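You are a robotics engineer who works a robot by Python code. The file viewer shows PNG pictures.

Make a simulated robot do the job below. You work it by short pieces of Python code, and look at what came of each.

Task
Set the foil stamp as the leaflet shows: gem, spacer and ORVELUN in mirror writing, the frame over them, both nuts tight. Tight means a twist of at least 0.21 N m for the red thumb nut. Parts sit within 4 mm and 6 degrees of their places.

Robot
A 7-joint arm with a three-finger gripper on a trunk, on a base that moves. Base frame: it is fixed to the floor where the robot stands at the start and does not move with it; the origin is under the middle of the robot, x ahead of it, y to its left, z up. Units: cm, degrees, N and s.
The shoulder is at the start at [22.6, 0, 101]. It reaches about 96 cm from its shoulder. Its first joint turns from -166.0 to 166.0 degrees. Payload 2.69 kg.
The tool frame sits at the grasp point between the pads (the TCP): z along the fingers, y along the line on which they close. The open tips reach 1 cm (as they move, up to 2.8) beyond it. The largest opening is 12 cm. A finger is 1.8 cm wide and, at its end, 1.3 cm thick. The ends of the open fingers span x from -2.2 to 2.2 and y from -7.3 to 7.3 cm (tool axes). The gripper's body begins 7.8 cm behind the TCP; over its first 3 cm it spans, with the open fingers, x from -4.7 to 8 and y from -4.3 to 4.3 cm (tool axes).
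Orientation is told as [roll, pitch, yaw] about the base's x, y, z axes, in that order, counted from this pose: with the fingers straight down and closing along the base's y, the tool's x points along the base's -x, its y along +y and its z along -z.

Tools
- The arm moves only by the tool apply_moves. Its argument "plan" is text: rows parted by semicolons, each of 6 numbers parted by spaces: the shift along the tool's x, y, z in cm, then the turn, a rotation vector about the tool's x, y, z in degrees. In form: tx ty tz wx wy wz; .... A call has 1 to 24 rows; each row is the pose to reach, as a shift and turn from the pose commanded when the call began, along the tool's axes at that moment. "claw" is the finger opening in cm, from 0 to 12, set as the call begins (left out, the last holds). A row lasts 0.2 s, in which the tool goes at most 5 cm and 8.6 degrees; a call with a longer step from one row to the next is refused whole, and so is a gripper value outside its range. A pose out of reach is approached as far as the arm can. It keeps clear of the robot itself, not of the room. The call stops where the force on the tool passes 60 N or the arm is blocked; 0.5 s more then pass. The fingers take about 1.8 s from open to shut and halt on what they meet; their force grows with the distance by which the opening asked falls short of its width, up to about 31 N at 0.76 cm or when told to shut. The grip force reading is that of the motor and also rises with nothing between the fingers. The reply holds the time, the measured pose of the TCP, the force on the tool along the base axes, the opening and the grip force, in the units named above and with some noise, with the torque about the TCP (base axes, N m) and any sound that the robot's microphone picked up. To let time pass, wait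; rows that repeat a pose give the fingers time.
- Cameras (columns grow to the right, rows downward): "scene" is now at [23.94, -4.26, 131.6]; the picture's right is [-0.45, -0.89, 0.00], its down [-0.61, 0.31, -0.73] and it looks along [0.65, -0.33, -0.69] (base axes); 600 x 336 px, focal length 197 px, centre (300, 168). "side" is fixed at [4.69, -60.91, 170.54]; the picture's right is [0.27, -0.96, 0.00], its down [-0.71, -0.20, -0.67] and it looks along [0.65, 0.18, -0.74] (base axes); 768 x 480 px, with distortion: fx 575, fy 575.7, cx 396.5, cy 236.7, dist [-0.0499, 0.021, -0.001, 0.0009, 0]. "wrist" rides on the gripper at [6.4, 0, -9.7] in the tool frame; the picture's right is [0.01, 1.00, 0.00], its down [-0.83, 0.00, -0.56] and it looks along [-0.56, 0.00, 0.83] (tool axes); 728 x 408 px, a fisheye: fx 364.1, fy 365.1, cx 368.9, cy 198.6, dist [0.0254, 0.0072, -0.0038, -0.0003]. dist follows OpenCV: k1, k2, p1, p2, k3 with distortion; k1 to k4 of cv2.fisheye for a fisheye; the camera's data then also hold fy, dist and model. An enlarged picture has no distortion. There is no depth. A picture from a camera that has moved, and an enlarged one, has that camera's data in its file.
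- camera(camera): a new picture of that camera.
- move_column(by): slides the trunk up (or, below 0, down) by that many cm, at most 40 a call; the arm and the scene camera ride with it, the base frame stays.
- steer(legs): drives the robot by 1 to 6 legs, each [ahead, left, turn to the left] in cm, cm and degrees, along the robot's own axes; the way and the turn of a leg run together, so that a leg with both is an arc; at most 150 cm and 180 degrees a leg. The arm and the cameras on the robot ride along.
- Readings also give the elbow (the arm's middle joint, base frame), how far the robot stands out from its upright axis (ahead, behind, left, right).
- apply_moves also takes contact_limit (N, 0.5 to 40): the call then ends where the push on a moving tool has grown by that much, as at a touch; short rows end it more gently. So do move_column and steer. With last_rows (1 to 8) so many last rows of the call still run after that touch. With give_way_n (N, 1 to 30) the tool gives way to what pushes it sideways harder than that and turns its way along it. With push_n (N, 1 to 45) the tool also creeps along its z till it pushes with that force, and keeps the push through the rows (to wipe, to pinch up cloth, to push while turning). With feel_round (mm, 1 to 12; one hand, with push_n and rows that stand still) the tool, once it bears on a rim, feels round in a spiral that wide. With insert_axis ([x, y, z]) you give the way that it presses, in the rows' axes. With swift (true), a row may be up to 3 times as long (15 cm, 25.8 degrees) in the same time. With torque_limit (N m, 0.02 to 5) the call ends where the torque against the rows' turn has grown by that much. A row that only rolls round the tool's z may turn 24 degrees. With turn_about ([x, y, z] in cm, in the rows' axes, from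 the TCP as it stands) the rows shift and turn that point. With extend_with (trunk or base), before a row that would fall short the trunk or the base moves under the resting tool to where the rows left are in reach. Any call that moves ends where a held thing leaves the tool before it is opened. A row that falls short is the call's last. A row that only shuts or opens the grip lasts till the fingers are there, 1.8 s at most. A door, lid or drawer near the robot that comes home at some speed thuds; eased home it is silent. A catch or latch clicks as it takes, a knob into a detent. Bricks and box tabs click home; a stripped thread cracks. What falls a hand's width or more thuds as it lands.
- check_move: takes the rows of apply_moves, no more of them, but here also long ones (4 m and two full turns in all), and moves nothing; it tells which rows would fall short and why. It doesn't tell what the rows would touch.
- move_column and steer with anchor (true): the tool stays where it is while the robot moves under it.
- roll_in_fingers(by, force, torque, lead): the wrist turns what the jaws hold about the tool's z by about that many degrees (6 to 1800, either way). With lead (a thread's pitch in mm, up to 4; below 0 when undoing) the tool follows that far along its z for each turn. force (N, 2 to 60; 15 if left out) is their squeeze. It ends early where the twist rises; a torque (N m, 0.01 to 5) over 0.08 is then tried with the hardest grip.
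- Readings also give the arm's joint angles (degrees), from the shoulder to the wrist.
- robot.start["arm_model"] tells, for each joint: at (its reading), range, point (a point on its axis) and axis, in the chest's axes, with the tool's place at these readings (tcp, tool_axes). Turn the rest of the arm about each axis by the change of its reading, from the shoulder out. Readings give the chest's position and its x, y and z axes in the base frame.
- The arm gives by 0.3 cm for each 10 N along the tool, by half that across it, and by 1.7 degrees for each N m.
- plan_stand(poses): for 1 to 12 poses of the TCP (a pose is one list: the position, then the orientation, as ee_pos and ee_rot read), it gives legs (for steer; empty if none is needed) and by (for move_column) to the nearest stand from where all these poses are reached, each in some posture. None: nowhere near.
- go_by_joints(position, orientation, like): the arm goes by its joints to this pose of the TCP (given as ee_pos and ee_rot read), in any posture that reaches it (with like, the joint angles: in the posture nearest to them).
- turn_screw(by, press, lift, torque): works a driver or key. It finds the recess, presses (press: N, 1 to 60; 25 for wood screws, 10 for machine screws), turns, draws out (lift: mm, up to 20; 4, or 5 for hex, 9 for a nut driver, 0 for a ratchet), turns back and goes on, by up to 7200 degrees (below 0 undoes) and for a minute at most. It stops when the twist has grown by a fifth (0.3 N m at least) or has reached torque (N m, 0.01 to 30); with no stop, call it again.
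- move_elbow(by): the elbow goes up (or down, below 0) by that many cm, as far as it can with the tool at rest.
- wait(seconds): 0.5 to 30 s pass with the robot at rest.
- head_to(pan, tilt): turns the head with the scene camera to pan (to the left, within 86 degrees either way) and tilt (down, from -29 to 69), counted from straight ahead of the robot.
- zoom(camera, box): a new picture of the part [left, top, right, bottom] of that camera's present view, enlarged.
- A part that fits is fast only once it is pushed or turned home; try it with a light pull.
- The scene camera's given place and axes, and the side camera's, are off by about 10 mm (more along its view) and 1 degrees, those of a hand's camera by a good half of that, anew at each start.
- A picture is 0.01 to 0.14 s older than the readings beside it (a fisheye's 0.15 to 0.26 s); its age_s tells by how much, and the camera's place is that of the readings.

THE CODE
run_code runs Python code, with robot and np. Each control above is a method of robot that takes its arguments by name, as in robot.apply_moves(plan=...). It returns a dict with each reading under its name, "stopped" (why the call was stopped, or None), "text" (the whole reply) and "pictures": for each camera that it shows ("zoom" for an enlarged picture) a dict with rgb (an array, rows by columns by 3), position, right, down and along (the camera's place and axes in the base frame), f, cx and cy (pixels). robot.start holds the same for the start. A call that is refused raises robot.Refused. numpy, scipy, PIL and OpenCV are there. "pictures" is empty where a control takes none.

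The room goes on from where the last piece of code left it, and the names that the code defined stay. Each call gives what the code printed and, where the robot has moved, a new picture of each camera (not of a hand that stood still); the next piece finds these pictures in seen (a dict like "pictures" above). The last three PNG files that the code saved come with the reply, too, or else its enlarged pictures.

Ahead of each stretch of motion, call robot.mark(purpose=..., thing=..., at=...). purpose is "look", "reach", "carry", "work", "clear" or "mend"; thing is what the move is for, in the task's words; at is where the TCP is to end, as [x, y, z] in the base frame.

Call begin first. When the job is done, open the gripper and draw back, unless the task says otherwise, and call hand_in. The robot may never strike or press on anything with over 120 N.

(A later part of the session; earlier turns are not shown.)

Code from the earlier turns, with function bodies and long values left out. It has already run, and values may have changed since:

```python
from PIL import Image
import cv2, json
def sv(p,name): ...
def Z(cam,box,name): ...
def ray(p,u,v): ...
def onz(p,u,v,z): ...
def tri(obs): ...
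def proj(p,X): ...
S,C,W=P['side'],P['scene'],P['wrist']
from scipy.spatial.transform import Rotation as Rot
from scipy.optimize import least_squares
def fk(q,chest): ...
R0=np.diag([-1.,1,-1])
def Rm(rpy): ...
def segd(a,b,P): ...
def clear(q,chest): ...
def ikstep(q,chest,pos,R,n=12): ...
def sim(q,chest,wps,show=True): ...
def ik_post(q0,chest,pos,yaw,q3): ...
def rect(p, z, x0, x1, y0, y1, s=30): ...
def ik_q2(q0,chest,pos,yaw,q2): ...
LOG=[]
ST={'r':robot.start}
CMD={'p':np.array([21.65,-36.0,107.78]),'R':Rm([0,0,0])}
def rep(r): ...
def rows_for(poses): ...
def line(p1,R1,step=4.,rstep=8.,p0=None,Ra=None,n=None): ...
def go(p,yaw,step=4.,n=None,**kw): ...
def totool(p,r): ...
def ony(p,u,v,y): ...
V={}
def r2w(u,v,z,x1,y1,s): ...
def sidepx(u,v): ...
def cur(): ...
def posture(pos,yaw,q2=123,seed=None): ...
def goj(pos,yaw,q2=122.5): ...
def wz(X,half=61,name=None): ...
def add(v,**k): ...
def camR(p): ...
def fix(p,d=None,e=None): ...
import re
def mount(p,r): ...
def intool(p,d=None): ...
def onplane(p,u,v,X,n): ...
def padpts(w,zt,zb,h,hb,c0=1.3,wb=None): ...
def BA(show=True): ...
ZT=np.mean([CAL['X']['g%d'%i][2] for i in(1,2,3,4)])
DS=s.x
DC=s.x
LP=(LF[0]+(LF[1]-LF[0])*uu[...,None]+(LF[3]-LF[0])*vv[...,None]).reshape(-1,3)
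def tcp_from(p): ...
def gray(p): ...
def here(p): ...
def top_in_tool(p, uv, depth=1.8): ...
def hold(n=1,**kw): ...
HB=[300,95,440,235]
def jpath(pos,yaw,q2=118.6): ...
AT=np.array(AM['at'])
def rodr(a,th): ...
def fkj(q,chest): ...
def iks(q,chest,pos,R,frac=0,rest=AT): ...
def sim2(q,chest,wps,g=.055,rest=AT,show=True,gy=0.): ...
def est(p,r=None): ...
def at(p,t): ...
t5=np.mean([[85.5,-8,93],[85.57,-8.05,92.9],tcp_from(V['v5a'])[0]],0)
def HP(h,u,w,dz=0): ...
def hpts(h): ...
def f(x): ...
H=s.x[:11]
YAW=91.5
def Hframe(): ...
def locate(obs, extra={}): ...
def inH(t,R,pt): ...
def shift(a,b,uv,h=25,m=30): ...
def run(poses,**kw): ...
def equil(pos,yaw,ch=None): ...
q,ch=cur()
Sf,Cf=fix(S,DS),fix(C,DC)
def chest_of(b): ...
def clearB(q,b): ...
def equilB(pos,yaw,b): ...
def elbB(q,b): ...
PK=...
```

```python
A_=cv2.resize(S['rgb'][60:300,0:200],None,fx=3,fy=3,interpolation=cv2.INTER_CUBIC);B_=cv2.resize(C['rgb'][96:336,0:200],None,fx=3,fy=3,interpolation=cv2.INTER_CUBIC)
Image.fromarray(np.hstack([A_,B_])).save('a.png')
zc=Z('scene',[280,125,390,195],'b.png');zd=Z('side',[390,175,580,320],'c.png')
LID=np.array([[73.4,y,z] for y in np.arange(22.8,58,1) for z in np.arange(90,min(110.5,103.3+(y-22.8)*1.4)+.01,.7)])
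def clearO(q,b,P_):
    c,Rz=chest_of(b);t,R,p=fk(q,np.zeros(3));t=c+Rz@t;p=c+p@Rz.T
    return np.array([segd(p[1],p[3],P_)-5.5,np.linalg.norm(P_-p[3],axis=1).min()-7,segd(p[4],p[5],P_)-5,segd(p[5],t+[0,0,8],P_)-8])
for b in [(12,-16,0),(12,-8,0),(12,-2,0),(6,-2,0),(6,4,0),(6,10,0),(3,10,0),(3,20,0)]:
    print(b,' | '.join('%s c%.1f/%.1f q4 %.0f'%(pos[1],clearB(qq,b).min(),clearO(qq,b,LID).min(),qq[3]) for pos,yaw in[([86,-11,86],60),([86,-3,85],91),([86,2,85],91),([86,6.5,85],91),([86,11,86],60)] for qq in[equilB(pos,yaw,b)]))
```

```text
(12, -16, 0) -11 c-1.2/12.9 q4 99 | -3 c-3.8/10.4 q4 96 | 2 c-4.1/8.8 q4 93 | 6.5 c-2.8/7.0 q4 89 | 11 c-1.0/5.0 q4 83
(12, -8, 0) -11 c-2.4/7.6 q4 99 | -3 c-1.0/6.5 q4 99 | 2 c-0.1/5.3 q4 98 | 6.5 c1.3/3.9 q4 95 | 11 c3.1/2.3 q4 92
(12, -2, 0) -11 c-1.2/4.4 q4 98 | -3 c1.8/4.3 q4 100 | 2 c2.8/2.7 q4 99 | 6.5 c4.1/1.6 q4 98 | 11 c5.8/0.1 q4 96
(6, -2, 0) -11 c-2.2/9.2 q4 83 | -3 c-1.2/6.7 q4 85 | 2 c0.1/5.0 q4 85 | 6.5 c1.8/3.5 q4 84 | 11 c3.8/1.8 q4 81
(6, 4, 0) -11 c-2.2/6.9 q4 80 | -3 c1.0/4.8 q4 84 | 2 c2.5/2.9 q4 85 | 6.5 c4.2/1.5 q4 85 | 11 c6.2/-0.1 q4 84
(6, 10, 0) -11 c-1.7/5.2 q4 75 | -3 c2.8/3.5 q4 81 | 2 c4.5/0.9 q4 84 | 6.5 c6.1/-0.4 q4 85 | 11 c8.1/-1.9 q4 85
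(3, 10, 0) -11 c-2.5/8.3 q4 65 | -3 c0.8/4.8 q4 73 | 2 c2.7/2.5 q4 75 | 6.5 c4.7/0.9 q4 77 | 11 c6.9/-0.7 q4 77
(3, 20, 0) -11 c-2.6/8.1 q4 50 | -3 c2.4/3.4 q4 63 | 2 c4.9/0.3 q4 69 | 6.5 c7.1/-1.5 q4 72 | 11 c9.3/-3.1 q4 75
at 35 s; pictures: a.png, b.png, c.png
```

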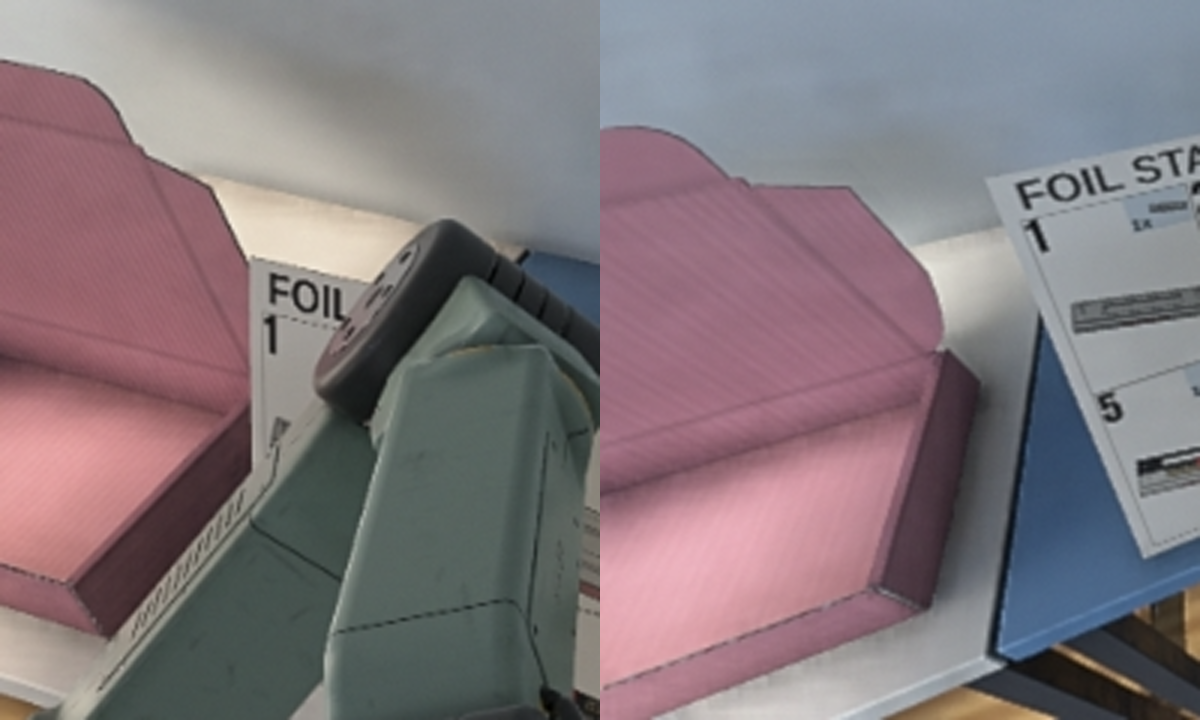

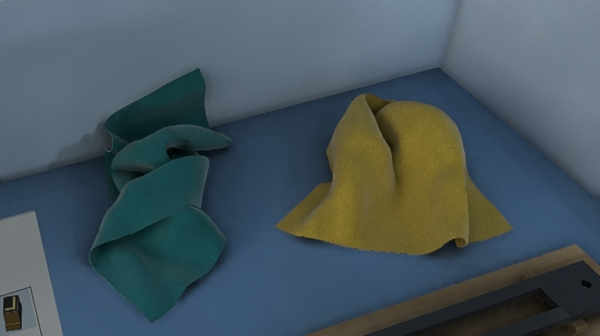

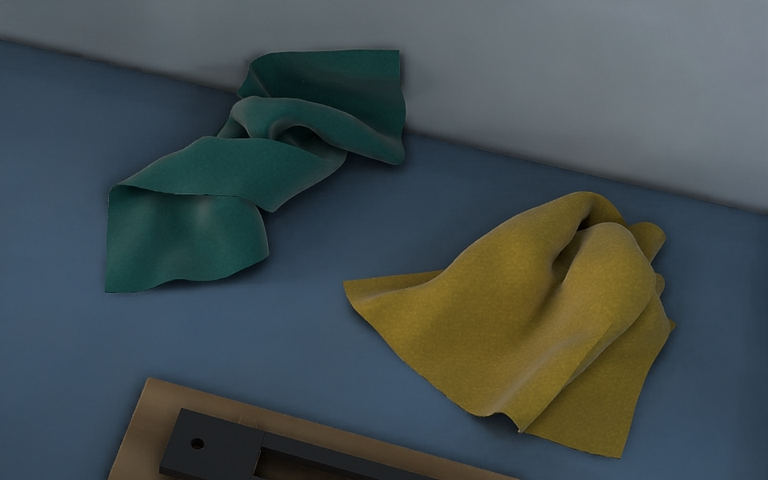

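```python
print('cloth',[tri([(fix(zc,DC),*a),(fix(zd,DS),*b)]) for a,b in[((199,68),(399,50)),((193,205),(240,197)),((185,126),(275,97)),((366,95),(580,192)),((410,103),(620,225))]])
def base(): return np.array(ST['r']['robot x, y, heading'],float)
def clear(q,chest): return clearB(q,base())
def rep(r):
    ST['r']=r;LOG.append({k:v for k,v in r.items() if k!='pictures'});q=r['joint angles']
    print('t',r['t'],'stop',r['stopped'],'pos',r['ee_pos'],'rot',r['ee_rot'],'F',r['contact_force'],'M',r['moment'],'gap',r['finger_gap'],r['finger_force'])
    print('   q',q,'base',base(),'leaflet',clearB(q,base()).round(1),'lid %.1f'%clearO(q,base(),LID).min())
    return r
def R2(a): a=np.radians(a);return np.array([[np.cos(a),-np.sin(a)],[np.sin(a),np.cos(a)]])
def Vm(th):
    a=np.radians(th)
    return np.eye(2) if abs(a)<1e-6 else np.array([[np.sin(a),-(1-np.cos(a))],[1-np.cos(a),np.sin(a)]])/a
def swing_plan(b1,q=None):
    b0=base();b1=np.array(b1,float);th=b1[2]-b0[2];leg=np.linalg.solve(Vm(th),R2(-b0[2])@(b1[:2]-b0[:2]))
    q=ST['r']['joint angles'] if q is None else q;rel=R2(-b0[2])@(CMD['p'][:2]-b0[:2])
    bs=[np.r_[b0[:2]+R2(b0[2])@Vm(th*s)@leg*s,b0[2]+th*s] for s in np.linspace(0,1,21)]
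    T=np.array([b[:2]+R2(b[2])@rel for b in bs]);mc=np.min([clearB(q,b) for b in bs],0)
    print('leg',leg,th,'clr',mc,'tcp',T[::4].round(1).tolist())
    return [float(leg[0]),float(leg[1]),float(th)],mc,T
def stand_for(xy,heading):
    b0=base();rel=R2(-b0[2])@(CMD['p'][:2]-b0[:2]);return np.r_[np.array(xy)-R2(heading)@rel,heading]
robot.mark(purpose='clear',thing='gem',at=[86.1,-6,92])
r=run([(CMD['p'],CMD['R'])]+line(CMD['p']+[0,0,6.5],CMD['R'],n=3),claw=2.8)
r=rep(robot.move_elbow(by=8))
V['g_done']=Z('wrist',[290,10,450,170],'a.png')
for hd in(-44,-47,-50):b1=stand_for([58,-64],hd);print(b1);swing_plan(b1);print(clearB(equilB([59.3,-66.4,84.5],10,b1),b1))
```

```text
cloth [(array([ 95.413, -56.884,  86.875]), [0.17, 0.17]), (array([ 82.758, -49.504,  83.908]), [0.12, 0.12]), (array([ 86.534, -50.446,  89.011]), [0.05, 0.05]), (array([ 87.619, -69.51 ,  85.338]), [0.09, 0.09]), (array([ 84.918, -72.039,  85.735]), [0.12, 0.12])]
t 36.1 stop None pos [85.92, -5.99, 91.9] rot [0.1, 0.1, 91.6] F [0.5, 0.3, -0.2] M [0.01, 0.0, -0.02] gap 2.76 0.1
   q [-60.2, 115.1, 95.3, 95.0, 65.1, 83.1, 56.6] base [ 12.09 -16.27   0.1 ] leaflet [ 9.9  8.4  5.8 13.7] lid 18.1
t 37.0 stop None pos [85.93, -6.05, 91.86] rot [0.2, 0.2, 91.6] F [-0.1, 0.5, -0.3] M [0.05, 0.01, 0.07] gap 2.76 0.1
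   q [-58.7, 122.2, 102.8, 94.8, 57.8, 76.6, 60.2] base [ 12.09 -16.27   0.1 ] leaflet [12.6 11.2  8.2 13.8] lid 20.8
[ -2.249 -19.853 -44.   ]
leg [-12.261  -8.901] -44.1 clr [12.027 10.573  6.737  8.22 ] tcp [[86.1, -6.0], [84.2, -19.1], [80.3, -31.7], [74.6, -43.6], [67.1, -54.4], [58.0, -64.0]]
[ 6.334  4.834  9.158 28.345]
[  0.144 -16.76  -47.   ]
leg [-11.074  -5.353] -47.1 clr [11.647 10.199  6.939  8.663] tcp [[86.1, -6.0], [84.5, -19.2], [80.7, -31.9], [74.9, -43.8], [67.3, -54.6], [58.0, -64.0]]
[ 4.83   3.33   8.499 28.345]
[  2.696 -13.797 -50.   ]
leg [-9.872 -1.777] -50.1 clr [11.204  9.77   7.139  9.107] tcp [[86.1, -6.0], [84.7, -19.3], [81.1, -32.0], [75.3, -44.0], [67.5, -54.8], [58.0, -64.0]]
[ 3.324  1.824  7.947 28.345]
at 37 s; pictures: scene, wrist, side, a.png
```

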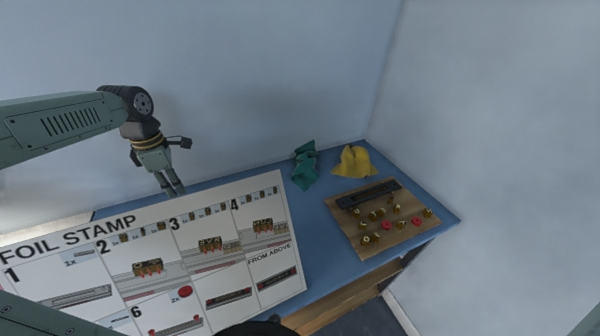

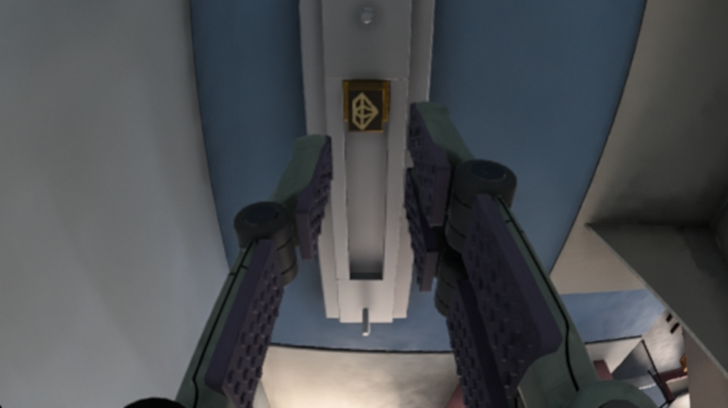

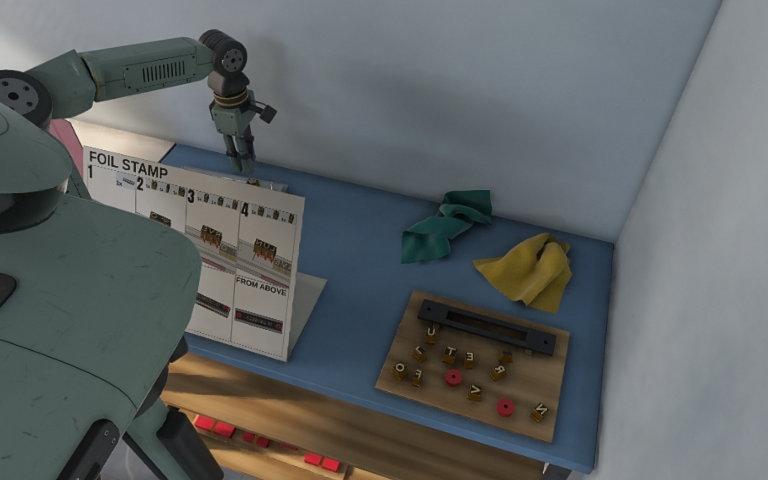

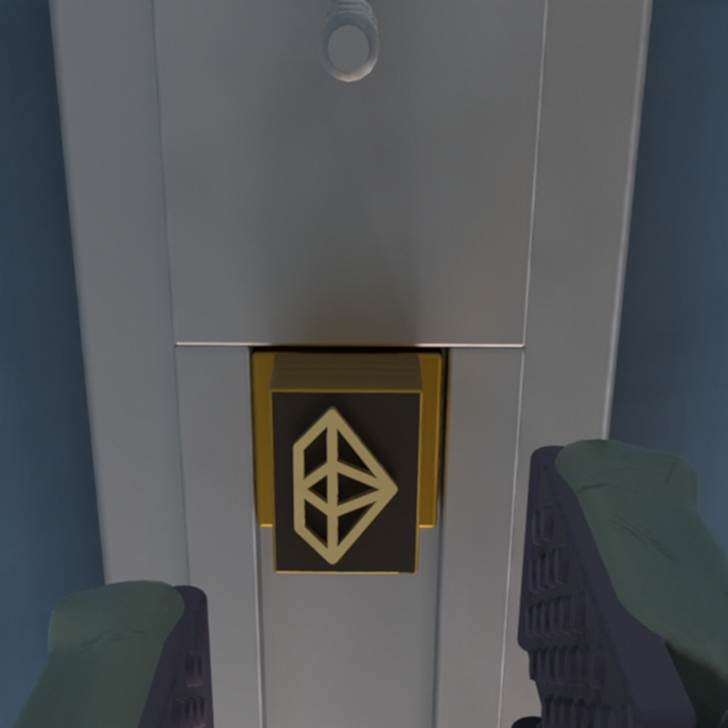

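```python
def yaw_now(): return Rot.from_matrix(CMD['R']@R0).as_euler('xyz',degrees=True)[2]
def swing(b1,minc=3.5):
    leg,mc,T=swing_plan(b1);assert mc.min()>minc
    b0=base();rel=R2(-b0[2])@(CMD['p'][:2]-b0[:2]);y0=yaw_now()
    r=rep(robot.steer(legs=[leg]));r=robot.wait(seconds=0.5);rep(r)
    b=base();pb=b[:2]+R2(b[2])@rel;pc=tcp_from(robot.camera(camera='wrist')['pictures']['wrist'])[0]
    print('est',pb,r['ee_pos'],pc,'yaw',y0+b[2]-b0[2])
    CMD['p']=np.r_[np.mean([pb,r['ee_pos'][:2],pc[:2]],0),CMD['p'][2]];CMD['R']=Rm([0,0,(y0+b[2]-b0[2])+0.5*((r['ee_rot'][2]-(y0+b[2]-b0[2])+180)%360-180)])
    return r
robot.mark(purpose='reach',thing='spacer',at=[59.4,-66.3,84.4])
r=swing(stand_for([58,-64],-45.5));print(r['text'])
```

```text
leg [-11.669  -7.131] -45.6 clr [11.851 10.39   6.833  8.441] tcp [[86.1, -6.0], [84.3, -19.1], [80.5, -31.8], [74.8, -43.7], [67.2, -54.5], [58.0, -64.0]]
t 39.7 stop None pos [57.59, -64.51, 91.67] rot [0.2, 0.2, 45.2] F [0.6, -0.1, -0.2] M [-0.01, -0.03, 0.0] gap 2.76 0.0
   q [-58.8, 122.2, 102.8, 94.8, 57.8, 76.7, 60.2] base [ -1.46 -18.27 -46.2 ] leaflet [17.8 16.3 16.5 26.5] lid 56.7
t 40.2 stop None pos [57.54, -64.56, 91.68] rot [0.1, 0.3, 45.2] F [0.1, -0.3, -0.5] M [0.02, -0.01, -0.02] gap 2.76 0.1
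   q [-58.8, 122.2, 102.8, 94.8, 57.8, 76.7, 60.2] base [ -1.48 -18.27 -46.2 ] leaflet [17.8 16.3 16.5 26.5] lid 56.7
est [ 57.03  -64.697] [57.54, -64.56, 91.68] [ 57.388 -64.535  91.758] yaw 45.199999999999996
t: 40.2
ee_pos: [57.54, -64.56, 91.68]
ee_rot: [0.1, 0.3, 45.2]
contact_force: [0.1, -0.3, -0.5]
mean force: [-0.07, -0.02, -0.06]
moment: [0.02, -0.01, -0.02]
finger_gap: 2.76
finger_force: 0.1
joint angles: [-58.8, 122.2, 102.8, 94.8, 57.8, 76.7, 60.2]
elbow: [45.24, -31.23, 122.0]
trunk travel left (down, up): [-61.0, 0.3]
robot x, y, heading: [-1.48, -18.27, -46.2]
stands out: [79.1, 30.6, 32.5, 30.6]
chest position: [7.56, -27.35, 103.39]
chest axes: [[0.6921, -0.7218, 0.0], [0.7218, 0.6921, 0.0], [0.0, 0.0, 1.0]]
head pan, tilt: [-27.1, 43.2]
at 40 s; pictures: scene, wrist, side
```

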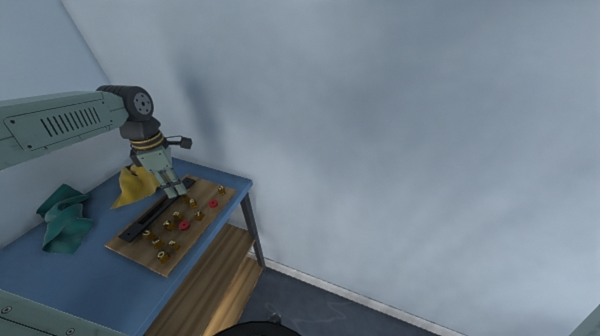

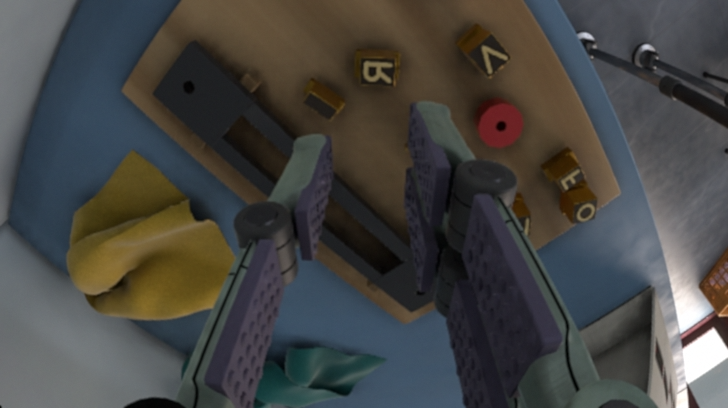

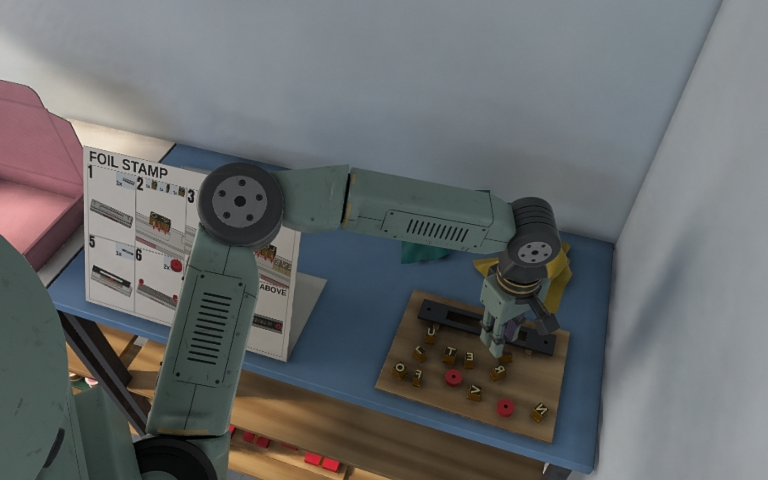

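```python
def resync():
    r=ST['r'];pc=tcp_from(robot.camera(camera='wrist')['pictures']['wrist'])[0]
    CMD['p']=np.mean([r['ee_pos'],pc],0);CMD['R']=Rm([0,0,r['ee_rot'][2]])
def swing(b1,minc=3.5):
    leg,mc,T=swing_plan(b1);assert mc.min()>minc
    r=robot.steer(legs=[leg]);print('steer',r['stopped']);r=rep(robot.wait(seconds=0.5));resync();return r
resync()
def find_top(xy,az,w,zt=None,half=70,name='a.png',dep=1.8,p=None,c=None,mg=.45):
    zt=ZT if zt is None else zt
    if c is None:
        p=wz([*xy,zt],half=half);c=here(p)
    s=120;n=300;a=np.radians(az);up=np.array([np.cos(a),np.sin(a)]);rt=np.array([np.sin(a),-np.cos(a)])
    I,J=np.meshgrid(np.arange(-n,n),np.arange(-n,n));XY=np.array(xy)+I[...,None]/s*rt-J[...,None]/s*up
    uv=proj(c,np.c_[XY.reshape(-1,2),np.full(4*n*n,zt)]).astype(np.float32).reshape(2*n,2*n,2)
    im=cv2.remap(c['rgb'],uv[...,0],uv[...,1],cv2.INTER_CUBIC);F=cv2.GaussianBlur(im,(0,0),1.2).astype(float)+1
    ra=F[...,2]/F[...,0]
    m=(ra>.66)&(ra<1.22)&(F[...,0]<95)&(abs(I)<(w/2+mg)*s)&(abs(J)<(dep/2+mg)*s)
    m=cv2.morphologyEx(m.astype(np.uint8),cv2.MORPH_OPEN,np.ones((5,5),np.uint8))
    k,lab,st,_=cv2.connectedComponentsWithStats(m);keep=[i for i in range(1,k) if st[i,4]>.12*st[1:,4].max()]
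    pts=np.argwhere(np.isin(lab,keep))[:,::-1].astype(np.float32)
    (cx,cy),(ww,hh),an=cv2.minAreaRect(pts)
    box=cv2.boxPoints(((cx,cy),(ww,hh),an))
    while an>45:an-=90;ww,hh=hh,ww
    while an<-45:an+=90;ww,hh=hh,ww
    cv2.polylines(im,[box.round().astype(np.int32)],True,(0,255,0),1)
    if name:Image.fromarray(im).save(name)
    ctr=np.array(xy)+(cx-n)/s*rt-(cy-n)/s*up
    print('top',ctr,'az %.1f w %.2f d %.2f'%(az-an,ww/s,hh/s));return ctr,az-an
SP=find_top([59.4,-66.3],100,.7)
find_top([55.9,-65.6],-45,1.6,name='b.png');find_top([51,-62.3],91,1.75,name='c.png')
```

```text
top [ 59.326 -66.361] az 98.2 w 0.70 d 1.70
top [ 55.872 -65.564] az -47.0 w 1.40 d 1.69
top [ 50.987 -62.279] az 91.7 w 1.60 d 1.69
at 40 s; pictures: a.png, b.png, c.png
```

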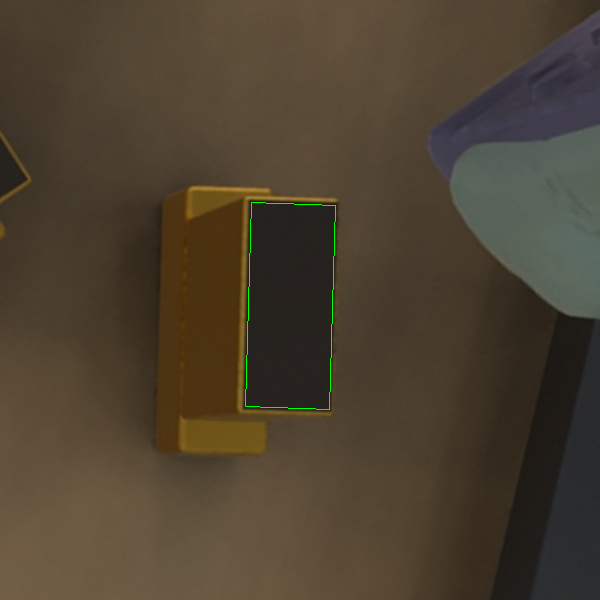

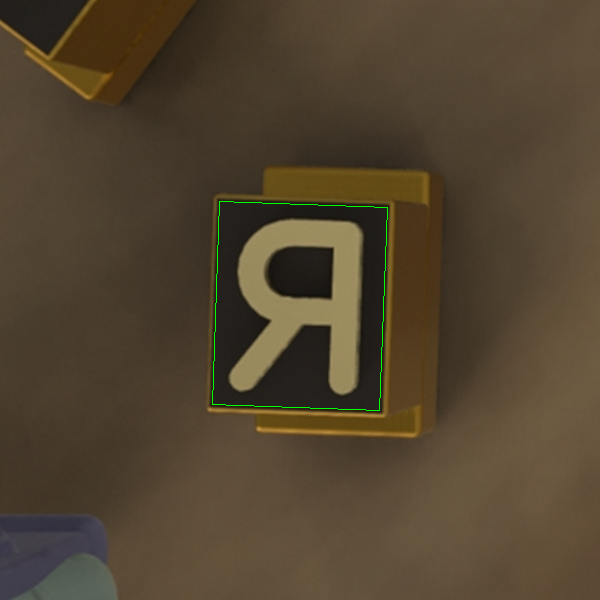

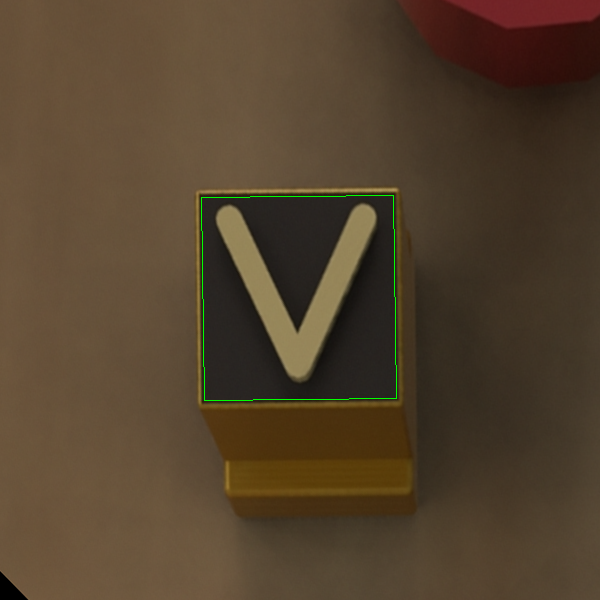

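```python
c=at(V['v5'],t5);print('wall',onz(c,42,0,80),onz(c,170,470,80))
r=go([*SP[0],86.3],98.2,claw=1.45);r=rep(robot.wait(seconds=0.5))
SP=find_top(SP[0],98.2,.8)
Rr=find_top([55.9,-65.6],-47,1.5,name='b.png')
print(est(seen['wrist'] if 0 else robot.camera(camera='wrist')['pictures']['wrist']))
z=Z('wrist',[270,60,510,300],'c.png')
```

```text
wall [ 96.613 -14.904  80.   ] [97.407  7.942 80.   ]
t 42.0 stop None pos [59.38, -66.53, 86.37] rot [0.3, -0.2, 98.3] F [-0.2, -0.2, 0.3] M [0.06, -0.02, 0.0] gap 1.5 0.1
   q [-55.8, 108.5, 98.9, 90.7, 71.1, 81.5, 3.6] base [ -1.48 -18.27 -46.2 ] leaflet [10.8  9.3 11.8 28.5] lid 54.4
t 42.5 stop None pos [59.37, -66.51, 86.39] rot [0.2, -0.2, 98.2] F [1.4, -0.1, -0.9] M [-0.01, 0.01, 0.03] gap 1.5 0.2
   q [-55.9, 108.6, 98.9, 90.8, 71.1, 81.4, 3.7] base [ -1.48 -18.27 -46.2 ] leaflet [10.9  9.4 11.8 28.4] lid 54.3
top [ 59.374 -66.194] az 98.2 w 0.71 d 1.73
top [ 55.9 -65.6] az -47.0 w 2.38 d 2.68
[[ 59.326 -66.361  86.3  ]
 [ 59.37  -66.51   86.39 ]
 [ 59.202 -66.48   86.238]
 [ 71.697 -17.087  86.461]]
at 43 s; pictures: scene, wrist, side, a.png, b.png, c.png
```

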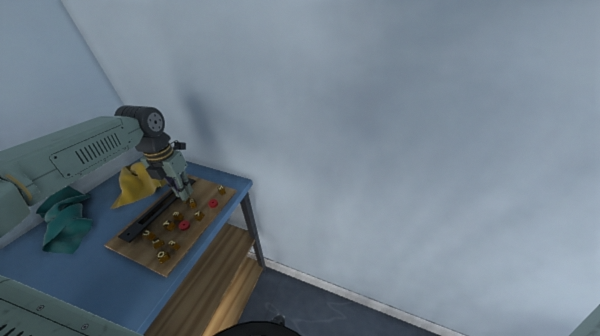

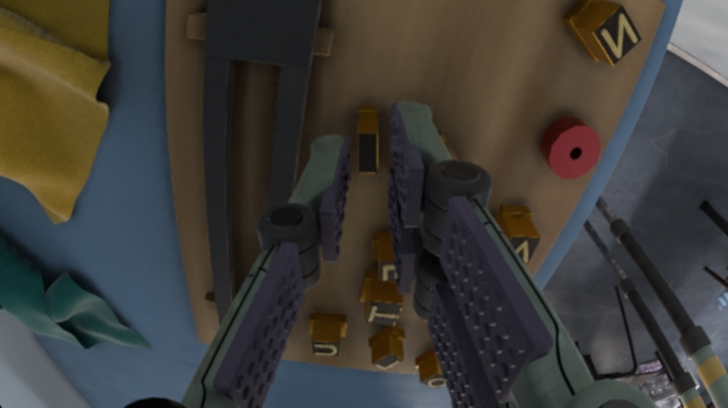

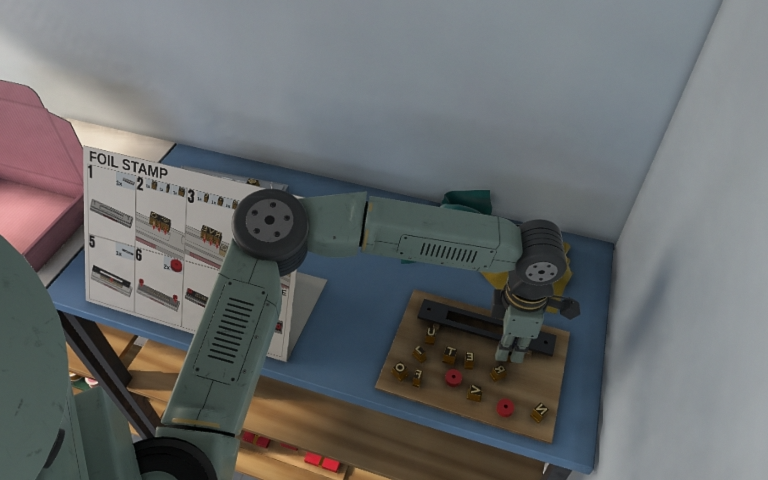

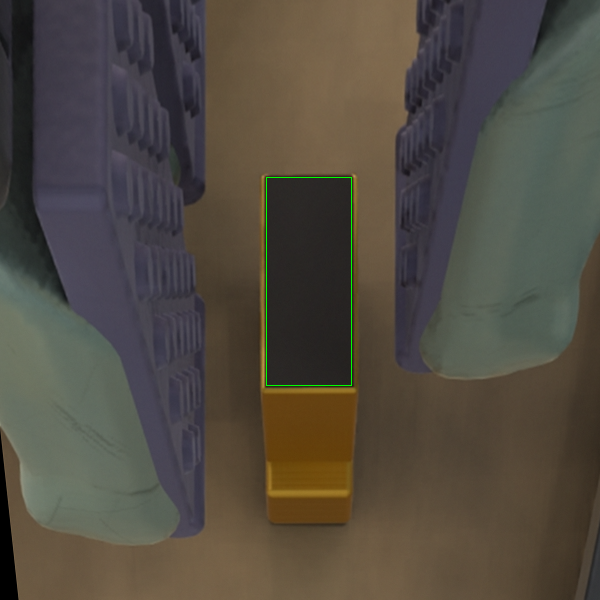

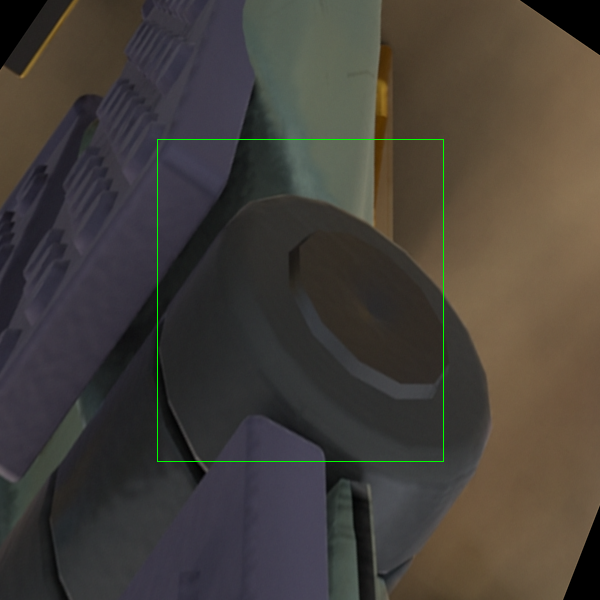

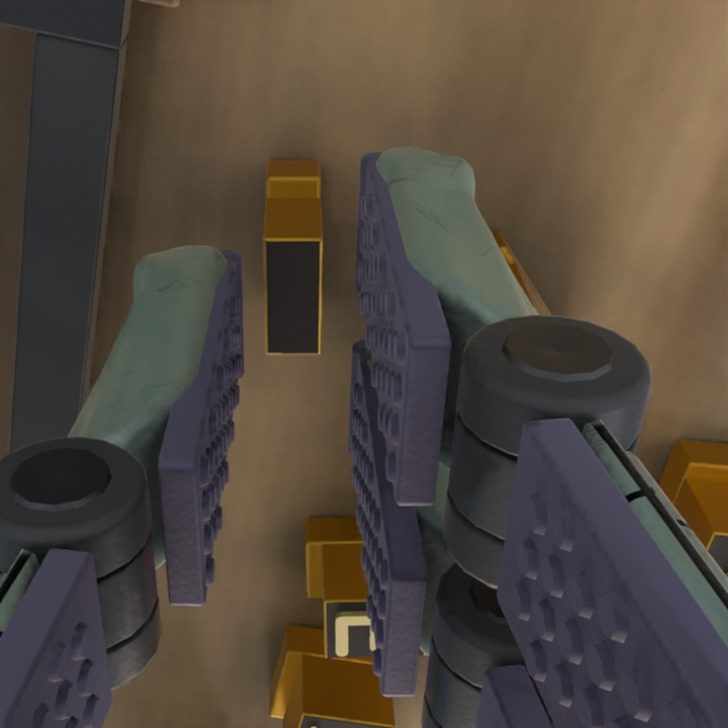

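```python
def ty(yaw): a=np.radians(yaw);return np.array([-np.sin(a),np.cos(a)])
r=go([*(SP[0]-0.07*ty(98.2)),84.65],98.2,n=2,contact_limit=4)
if not r['stopped']:
    r=hold(1,claw=0.45);r=rep(robot.wait(seconds=0.5))
V['sp_held']=Z('wrist',HB,'a.png')
```

```text
t 43.6 stop None pos [59.37, -66.3, 84.81] rot [0.3, -0.2, 98.2] F [-0.5, -0.8, -0.4] M [0.06, -0.06, 0.0] gap 1.5 0.2
   q [-56.1, 107.4, 100.1, 91.3, 72.3, 80.2, 3.6] base [ -1.48 -18.27 -46.2 ] leaflet [10.3  8.8 11.1 28.1] lid 54.0
t 44.1 stop None pos [59.36, -66.3, 84.81] rot [0.3, -0.2, 98.2] F [0.2, 0.0, -0.3] M [-0.02, 0.02, 0.05] gap 0.83 12.9
   q [-56.1, 107.4, 100.1, 91.3, 72.3, 80.2, 3.7] base [ -1.48 -18.27 -46.2 ] leaflet [10.3  8.8 11.1 28.1] lid 54.0
t 44.6 stop None pos [59.37, -66.3, 84.81] rot [0.3, -0.2, 98.2] F [0.2, -0.9, -0.6] M [0.01, -0.03, 0.0] gap 0.79 12.2
   q [-56.1, 107.4, 100.1, 91.3, 72.3, 80.2, 3.7] base [ -1.48 -18.27 -46.2 ] leaflet [10.3  8.8 11.1 28.1] lid 54.0
at 45 s; pictures: scene, wrist, side, a.png
```

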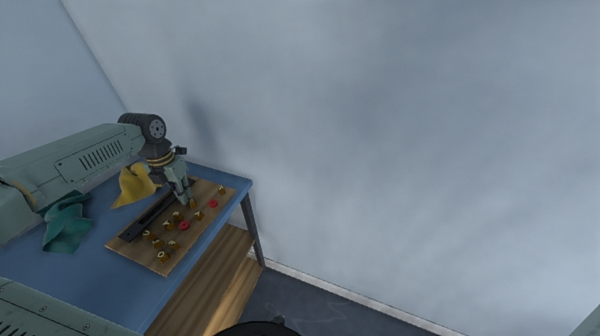

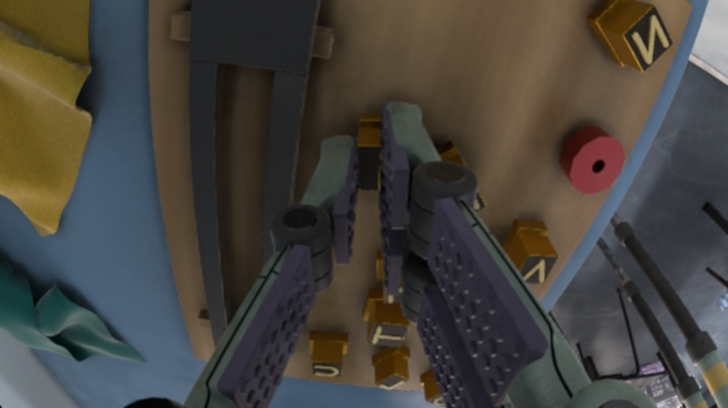

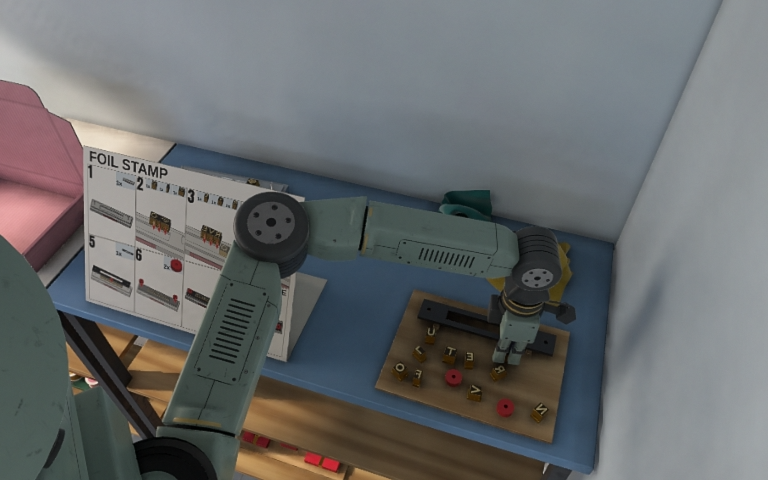

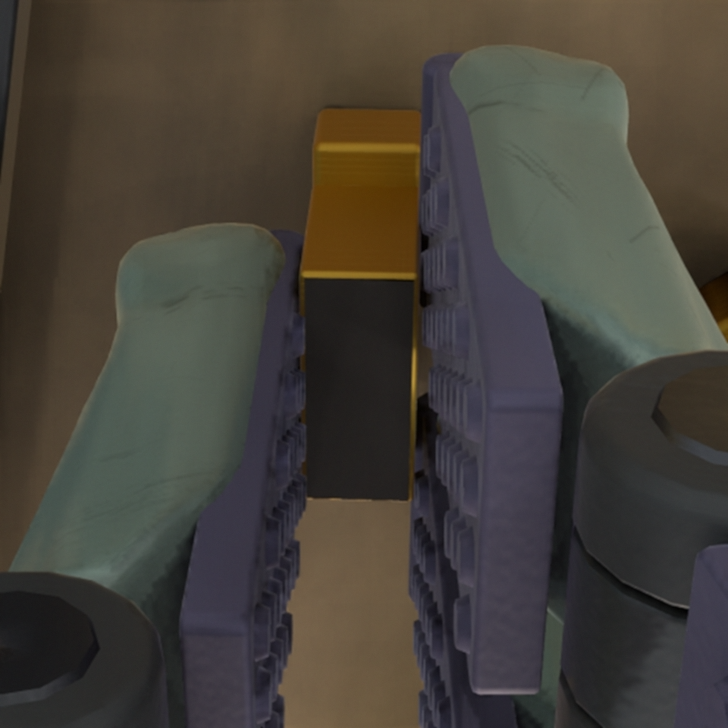

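```python
c=intool(V['sp_held'])
for z0 in (1.3,1.4,1.5,1.6):
    a=onz(c,360,273,z0);b=onz(c,360,499,z0);print(z0,a,b,a[0]-b[0],onplane(c,368,147,a+[.3,0,0],np.array([1,0,0])),onplane(c,368,110,a+[.3,0,0],np.array([1,0,0])))
def path(wps,step=4.6,rstep=8.3):
    # flowing rows through waypoints [x,y,z,yaw]
    y0=yaw_now();y0+=360*round((wps[0][3]-y0)/360);W_=np.array([np.r_[CMD['p'],y0]]+[np.array(w,float) for w in wps]);out=[]
    for a,b in zip(W_[:-1],W_[1:]):
        n=max(1,int(np.ceil(max(np.linalg.norm(b[:3]-a[:3])/step,abs(b[3]-a[3])/rstep))))
        out+=[(c[:3],Rm([0,0,c[3]])) for s in np.arange(1,n+1)/n for c in[a+(b-a)*s]]
    return out
tgt=HP(H,-2.7,0,0)
robot.mark(purpose='carry',thing='spacer',at=[float(tgt[0]),float(tgt[1]),85.8])
p=CMD['p'].copy()
r=run(path([[p[0],p[1],88,98.2],[p[0]-3,p[1]+1,91.8,141]],step=2))
for hd in(-3,-6,-9):
    b1=stand_for([84.5,-3],hd);qq=equilB([86,-2.8,85.7],181,b1);print(b1,clearB(qq,b1),clearO(qq,b1,LID).min());swing_plan(b1)
print(equilB(CMD['p'],141,base()))
```

```text
1.3 [ 1.114 -0.034  1.3  ] [-0.654 -0.019  1.3  ] 1.7681476960052764 [1.414 0.018 2.761] [1.414 0.019 3.504]
1.4 [ 1.067 -0.033  1.4  ] [-0.717 -0.019  1.4  ] 1.784194357817122 [1.367 0.019 2.881] [1.367 0.02  3.631]
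1.5 [ 1.02  -0.033  1.5  ] [-0.78  -0.018  1.5  ] 1.8002410196289667 [1.32  0.019 3.002] [1.32  0.02  3.759]
1.6 [ 0.973 -0.033  1.6  ] [-0.844 -0.018  1.6  ] 1.8162876814408122 [1.273 0.02  3.122] [1.273 0.021 3.886]
t 46.7 stop None pos [56.61, -65.19, 91.9] rot [0.3, 0.0, 141.2] F [-0.1, 0.0, -0.7] M [0.03, 0.04, 0.0] gap 0.79 12.2
   q [-59.9, 108.1, 88.5, 95.9, 71.7, 89.5, -43.6] base [ -1.48 -18.27 -46.2 ] leaflet [11.2  9.7 11.9 27.2] lid 52.5
[10.161 -8.452 -3.   ] [ 6.414  4.914  0.799 13.64 ] 10.973436884943089
leg [ 6.654 14.104] 43.2 clr [5.391 3.891 3.061 6.4  ] tcp [[56.4, -65.2], [65.7, -54.7], [73.3, -43.0], [79.0, -30.3], [82.8, -16.9], [84.5, -3.0]]
[ 9.977 -4.554 -6.   ] [ 6.436  4.936  1.343 13.64 ] 10.178447263867247
leg [ 4.343 17.719] 40.2 clr [5.007 3.507 3.06  5.936] tcp [[56.4, -65.2], [65.5, -54.6], [72.9, -42.8], [78.6, -30.1], [82.5, -16.8], [84.5, -3.0]]
[ 9.998 -0.652 -9.   ] [ 6.57   5.148  2.065 13.64 ] 9.40925878760764
leg [ 2.045 21.303] 37.2 clr [4.59  3.09  3.059 5.474] tcp [[56.4, -65.2], [65.2, -54.4], [72.5, -42.6], [78.2, -30.0], [82.2, -16.7], [84.5, -3.0]]
[-59.524 112.599  93.048  95.396  67.716  85.124 -41.518]
at 47 s; pictures: scene, wrist, side
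```

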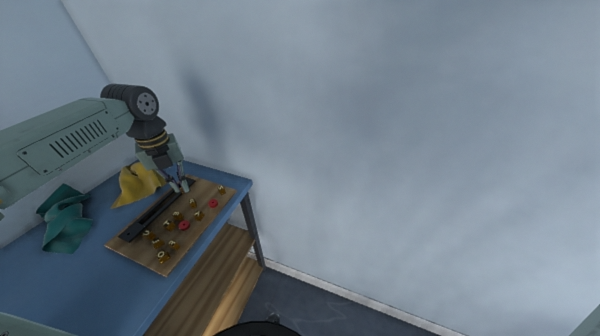

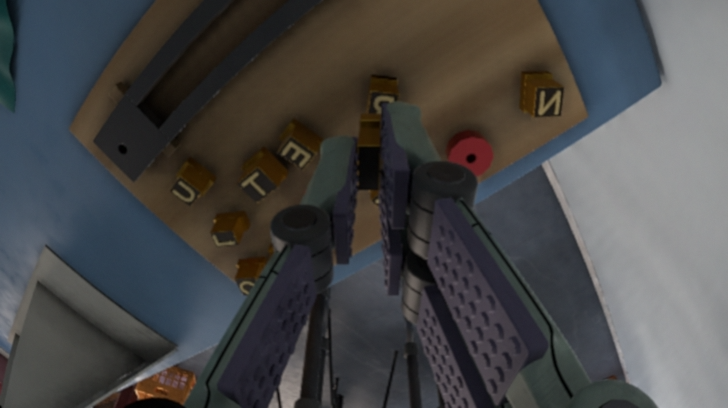

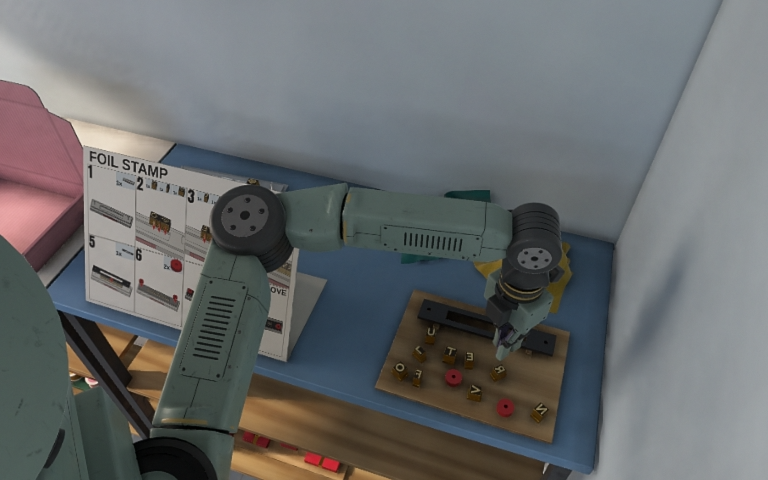

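```python
DD=[(AT,[21.4,115.4,71.9,99.5,61.0,102.0,21.6],4),([30.0,118.8,107.5,79.1,58.0,80.5,31.4],[29.0,110.5,104.5,81.0,67.2,80.0,25.6],3),
([34.5,122.1,122.0,81.1,50.4,69.0,32.4],[33.5,119.0,120.3,81.9,54.4,68.5,30.5],2),([33.5,119.0,120.2,81.9,54.3,68.6,30.5],[29.6,115.9,107.1,79.6,60.9,79.7,28.3],2),
([-58.1,123.7,101.4,96.1,56.7,77.1,61.7],[-67.9,114.6,91.5,108.7,67.0,81.0,60.2],2),([-67.1,122.7,97.7,108.7,60.4,73.7,63.9],[-59.9,107.1,95.4,97.0,73.8,82.9,53.3],14),
([-56.8,118.7,108.9,97.0,61.7,70.1,58.4],[-60.2,115.1,95.3,95.0,65.1,83.1,56.6],3),([-58.8,122.2,102.8,94.8,57.8,76.7,60.2],[-55.9,108.6,98.9,90.8,71.1,81.4,3.7],7),
([-55.9,108.6,98.9,90.8,71.1,81.4,3.7],[-56.1,107.4,100.1,91.3,72.3,80.2,3.7],3),([-56.1,107.4,100.1,91.3,72.3,80.2,3.7],[-59.9,108.1,88.5,95.9,71.7,89.5,-43.6],8)]
O3=np.zeros(3)
def simrows(q0,q1,n,rest,w7,a,g):
    p0,Ra,_=fkj(np.array(q0,float),O3);p1,Rb,_=fkj(np.array(q1,float),O3);q=np.array(q0,float);st=np.linalg.norm(p1-p0)/(2*n)
    for p_,R_ in line(p1,Rb,p0=p0,Ra=Ra,n=2*n):
        rs=np.array(rest,float);rs[6]=q[6]+w7*(rs[6]-q[6]);q=iks(q,O3,p_,R_,1-np.exp(-(a+g*st)),rs)
    return q
def f(x):
    rest=AT.copy();rest[1]+=x[3]
    return np.array([simrows(q0,q1,n,rest,x[0],x[1],x[2])[1]-q1[1] for q0,q1,n in DD])
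s=least_squares(f,[.5,.02,.06,0],diff_step=1e-3,x_scale=[1,.02,.05,10],max_nfev=12);print(s.x,s.fun)
for n,xy,az,w,nm in[('E',[56.9,-60.1],7,1.35,'a.png'),('U',[60,-52.6],4,1.6,'b.png'),('T',[57,-56.8],0,1.9,None),('N',[50.5,-73.3],-35,1.7,'c.png')]:
    print(n,end=' ');find_top(xy,az,w,name=nm)
```

```text
[ 0.005  0.034  0.077 -4.869] [-2.018 -2.794 -3.476 -1.753  1.989 -1.744  1.019  4.567 -1.981  1.574]
E top [ 56.782 -60.148] az 11.5 w 1.32 d 1.71
U top [ 59.655 -52.381] az 5.8 w 1.55 d 1.70
T top [ 56.792 -56.683] az -1.8 w 1.96 d 1.71
N top [ 50.593 -73.495] az -32.1 w 1.74 d 1.70
at 47 s; pictures: a.png, b.png, c.png
```

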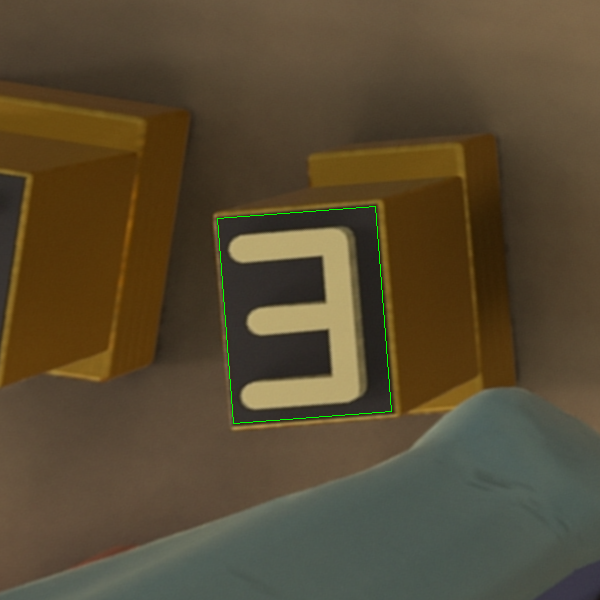

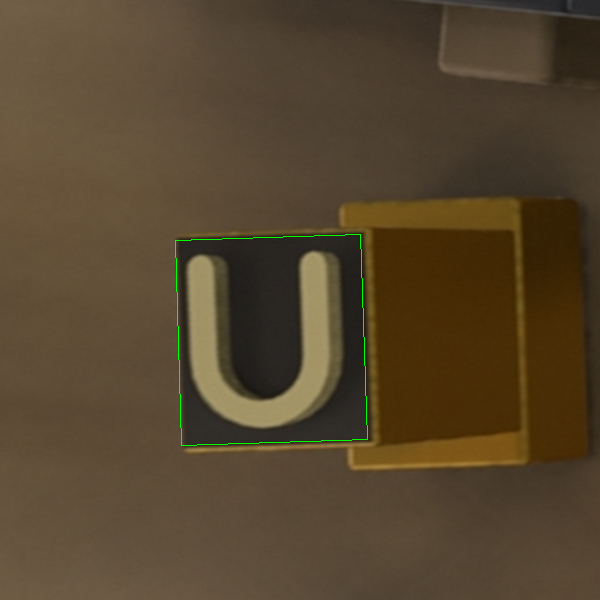

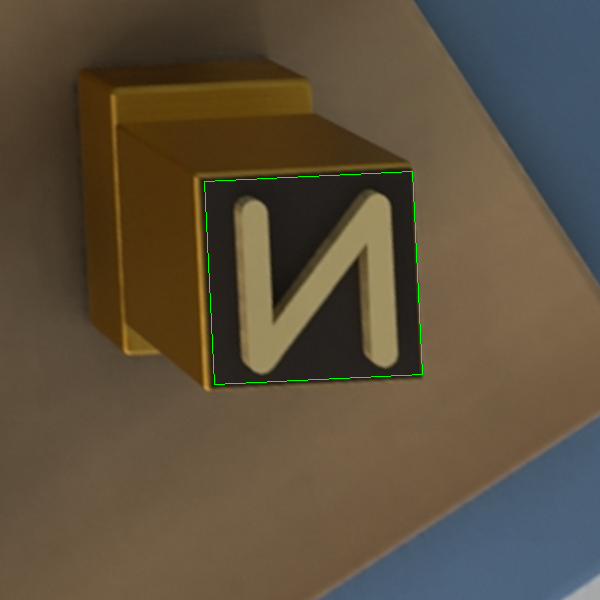

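```python
def simrows(q0,q1,n,rest,w7,a,g,gr):
    p0,Ra,_=fkj(np.array(q0,float),O3);p1,Rb,_=fkj(np.array(q1,float),O3);q=np.array(q0,float);st=np.linalg.norm(p1-p0)/(2*n);sr=np.degrees(Rot.from_matrix(Rb@Ra.T).magnitude())/(2*n)
    for p_,R_ in line(p1,Rb,p0=p0,Ra=Ra,n=2*n):
        rs=np.array(rest,float);rs[6]=q[6]+w7*(rs[6]-q[6]);q=iks(q,O3,p_,R_,1-np.exp(-(a+g*st+gr*sr)),rs)
    return q
for w7 in (0,1):
    def f(x):
        rest=AT.copy();rest[1]+=(x[3]-5)*20
        return np.array([simrows(q0,q1,n,rest,w7,x[0]*.01,x[1]*.05,x[2]*.01)[1]-q1[1] for q0,q1,n in DD])
    s=least_squares(f,[1,1,1,5],diff_step=2e-2,max_nfev=20);print(w7,s.x,s.fun)
```

```text
0 [1.288 1.667 2.127 4.956] [-1.291 -2.085 -2.254 -0.898  1.667  1.174  2.241 -0.409 -1.172 -0.04 ]
1 [0.434 1.323 1.756 4.396] [-3.081 -1.229 -1.295  0.304 -0.238  0.115  1.313 -0.932 -0.841  3.194]
at 47 s; pictures: none, as the robot has not moved
```

```python
def equil(pos,yaw,ch=None):
    az=np.degrees(np.arctan2(pos[1]-ch[1],pos[0]-ch[0]-10))
    q=np.array([-az-45,105,90,95,70,85,az+135-yaw]);R=Rm([0,0,yaw]);pos=np.array(pos,float)
    t0,Ra,_=fkj(q,ch)
    def rs(q): x=AT.copy();x[6]=q[6];x[1]-=3;return x
    for p_,R_ in line(pos,R,p0=t0,Ra=Ra,n=6):q=iks(q,ch,p_,R_,.3,rs(q))
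    for i in range(12):q=iks(q,ch,pos,R,.4,rs(q))
    return q
def elbow_up():
    return rep(robot.move_elbow(by=float(max(1,round(124-ST['r']['elbow'][2],1)))))
r=elbow_up()
r=swing(stand_for([85.2,-2.8],base()[2]+181.5-141));print(r['stands out'])
V['s1']=Z('wrist',[200,0,540,340],'a.png')
```

```text
t 47.7 stop None pos [56.57, -65.14, 91.76] rot [0.1, 0.0, 141.0] F [-0.2, 1.1, -1.0] M [0.0, 0.0, 0.0] gap 0.79 12.6
   q [-57.9, 123.6, 103.7, 96.0, 56.7, 75.4, -36.7] base [ -1.48 -18.27 -46.2 ] leaflet [18.6 17.1 17.6 27.2] lid 57.6
leg [ 5.127 17.855] 40.500000000000014 clr [12.14  10.75   6.663  6.286] tcp [[56.4, -65.2], [65.6, -54.6], [73.2, -42.8], [79.1, -30.1], [83.1, -16.7], [85.2, -2.8]]
steer None
t 50.6 stop None pos [85.52, -3.84, 91.86] rot [0.2, 0.0, -179.4] F [-0.2, 0.2, -1.1] M [-0.01, -0.01, -0.02] gap 0.79 12.4
   q [-58.0, 123.5, 103.6, 96.0, 56.7, 75.4, -36.7] base [11.47 -4.12 -6.6 ] leaflet [12.  10.9  8.8 13.4] lid 16.7
[82.6, 30.6, 31.9, 30.6]
at 51 s; pictures: scene, wrist, side, a.png
```

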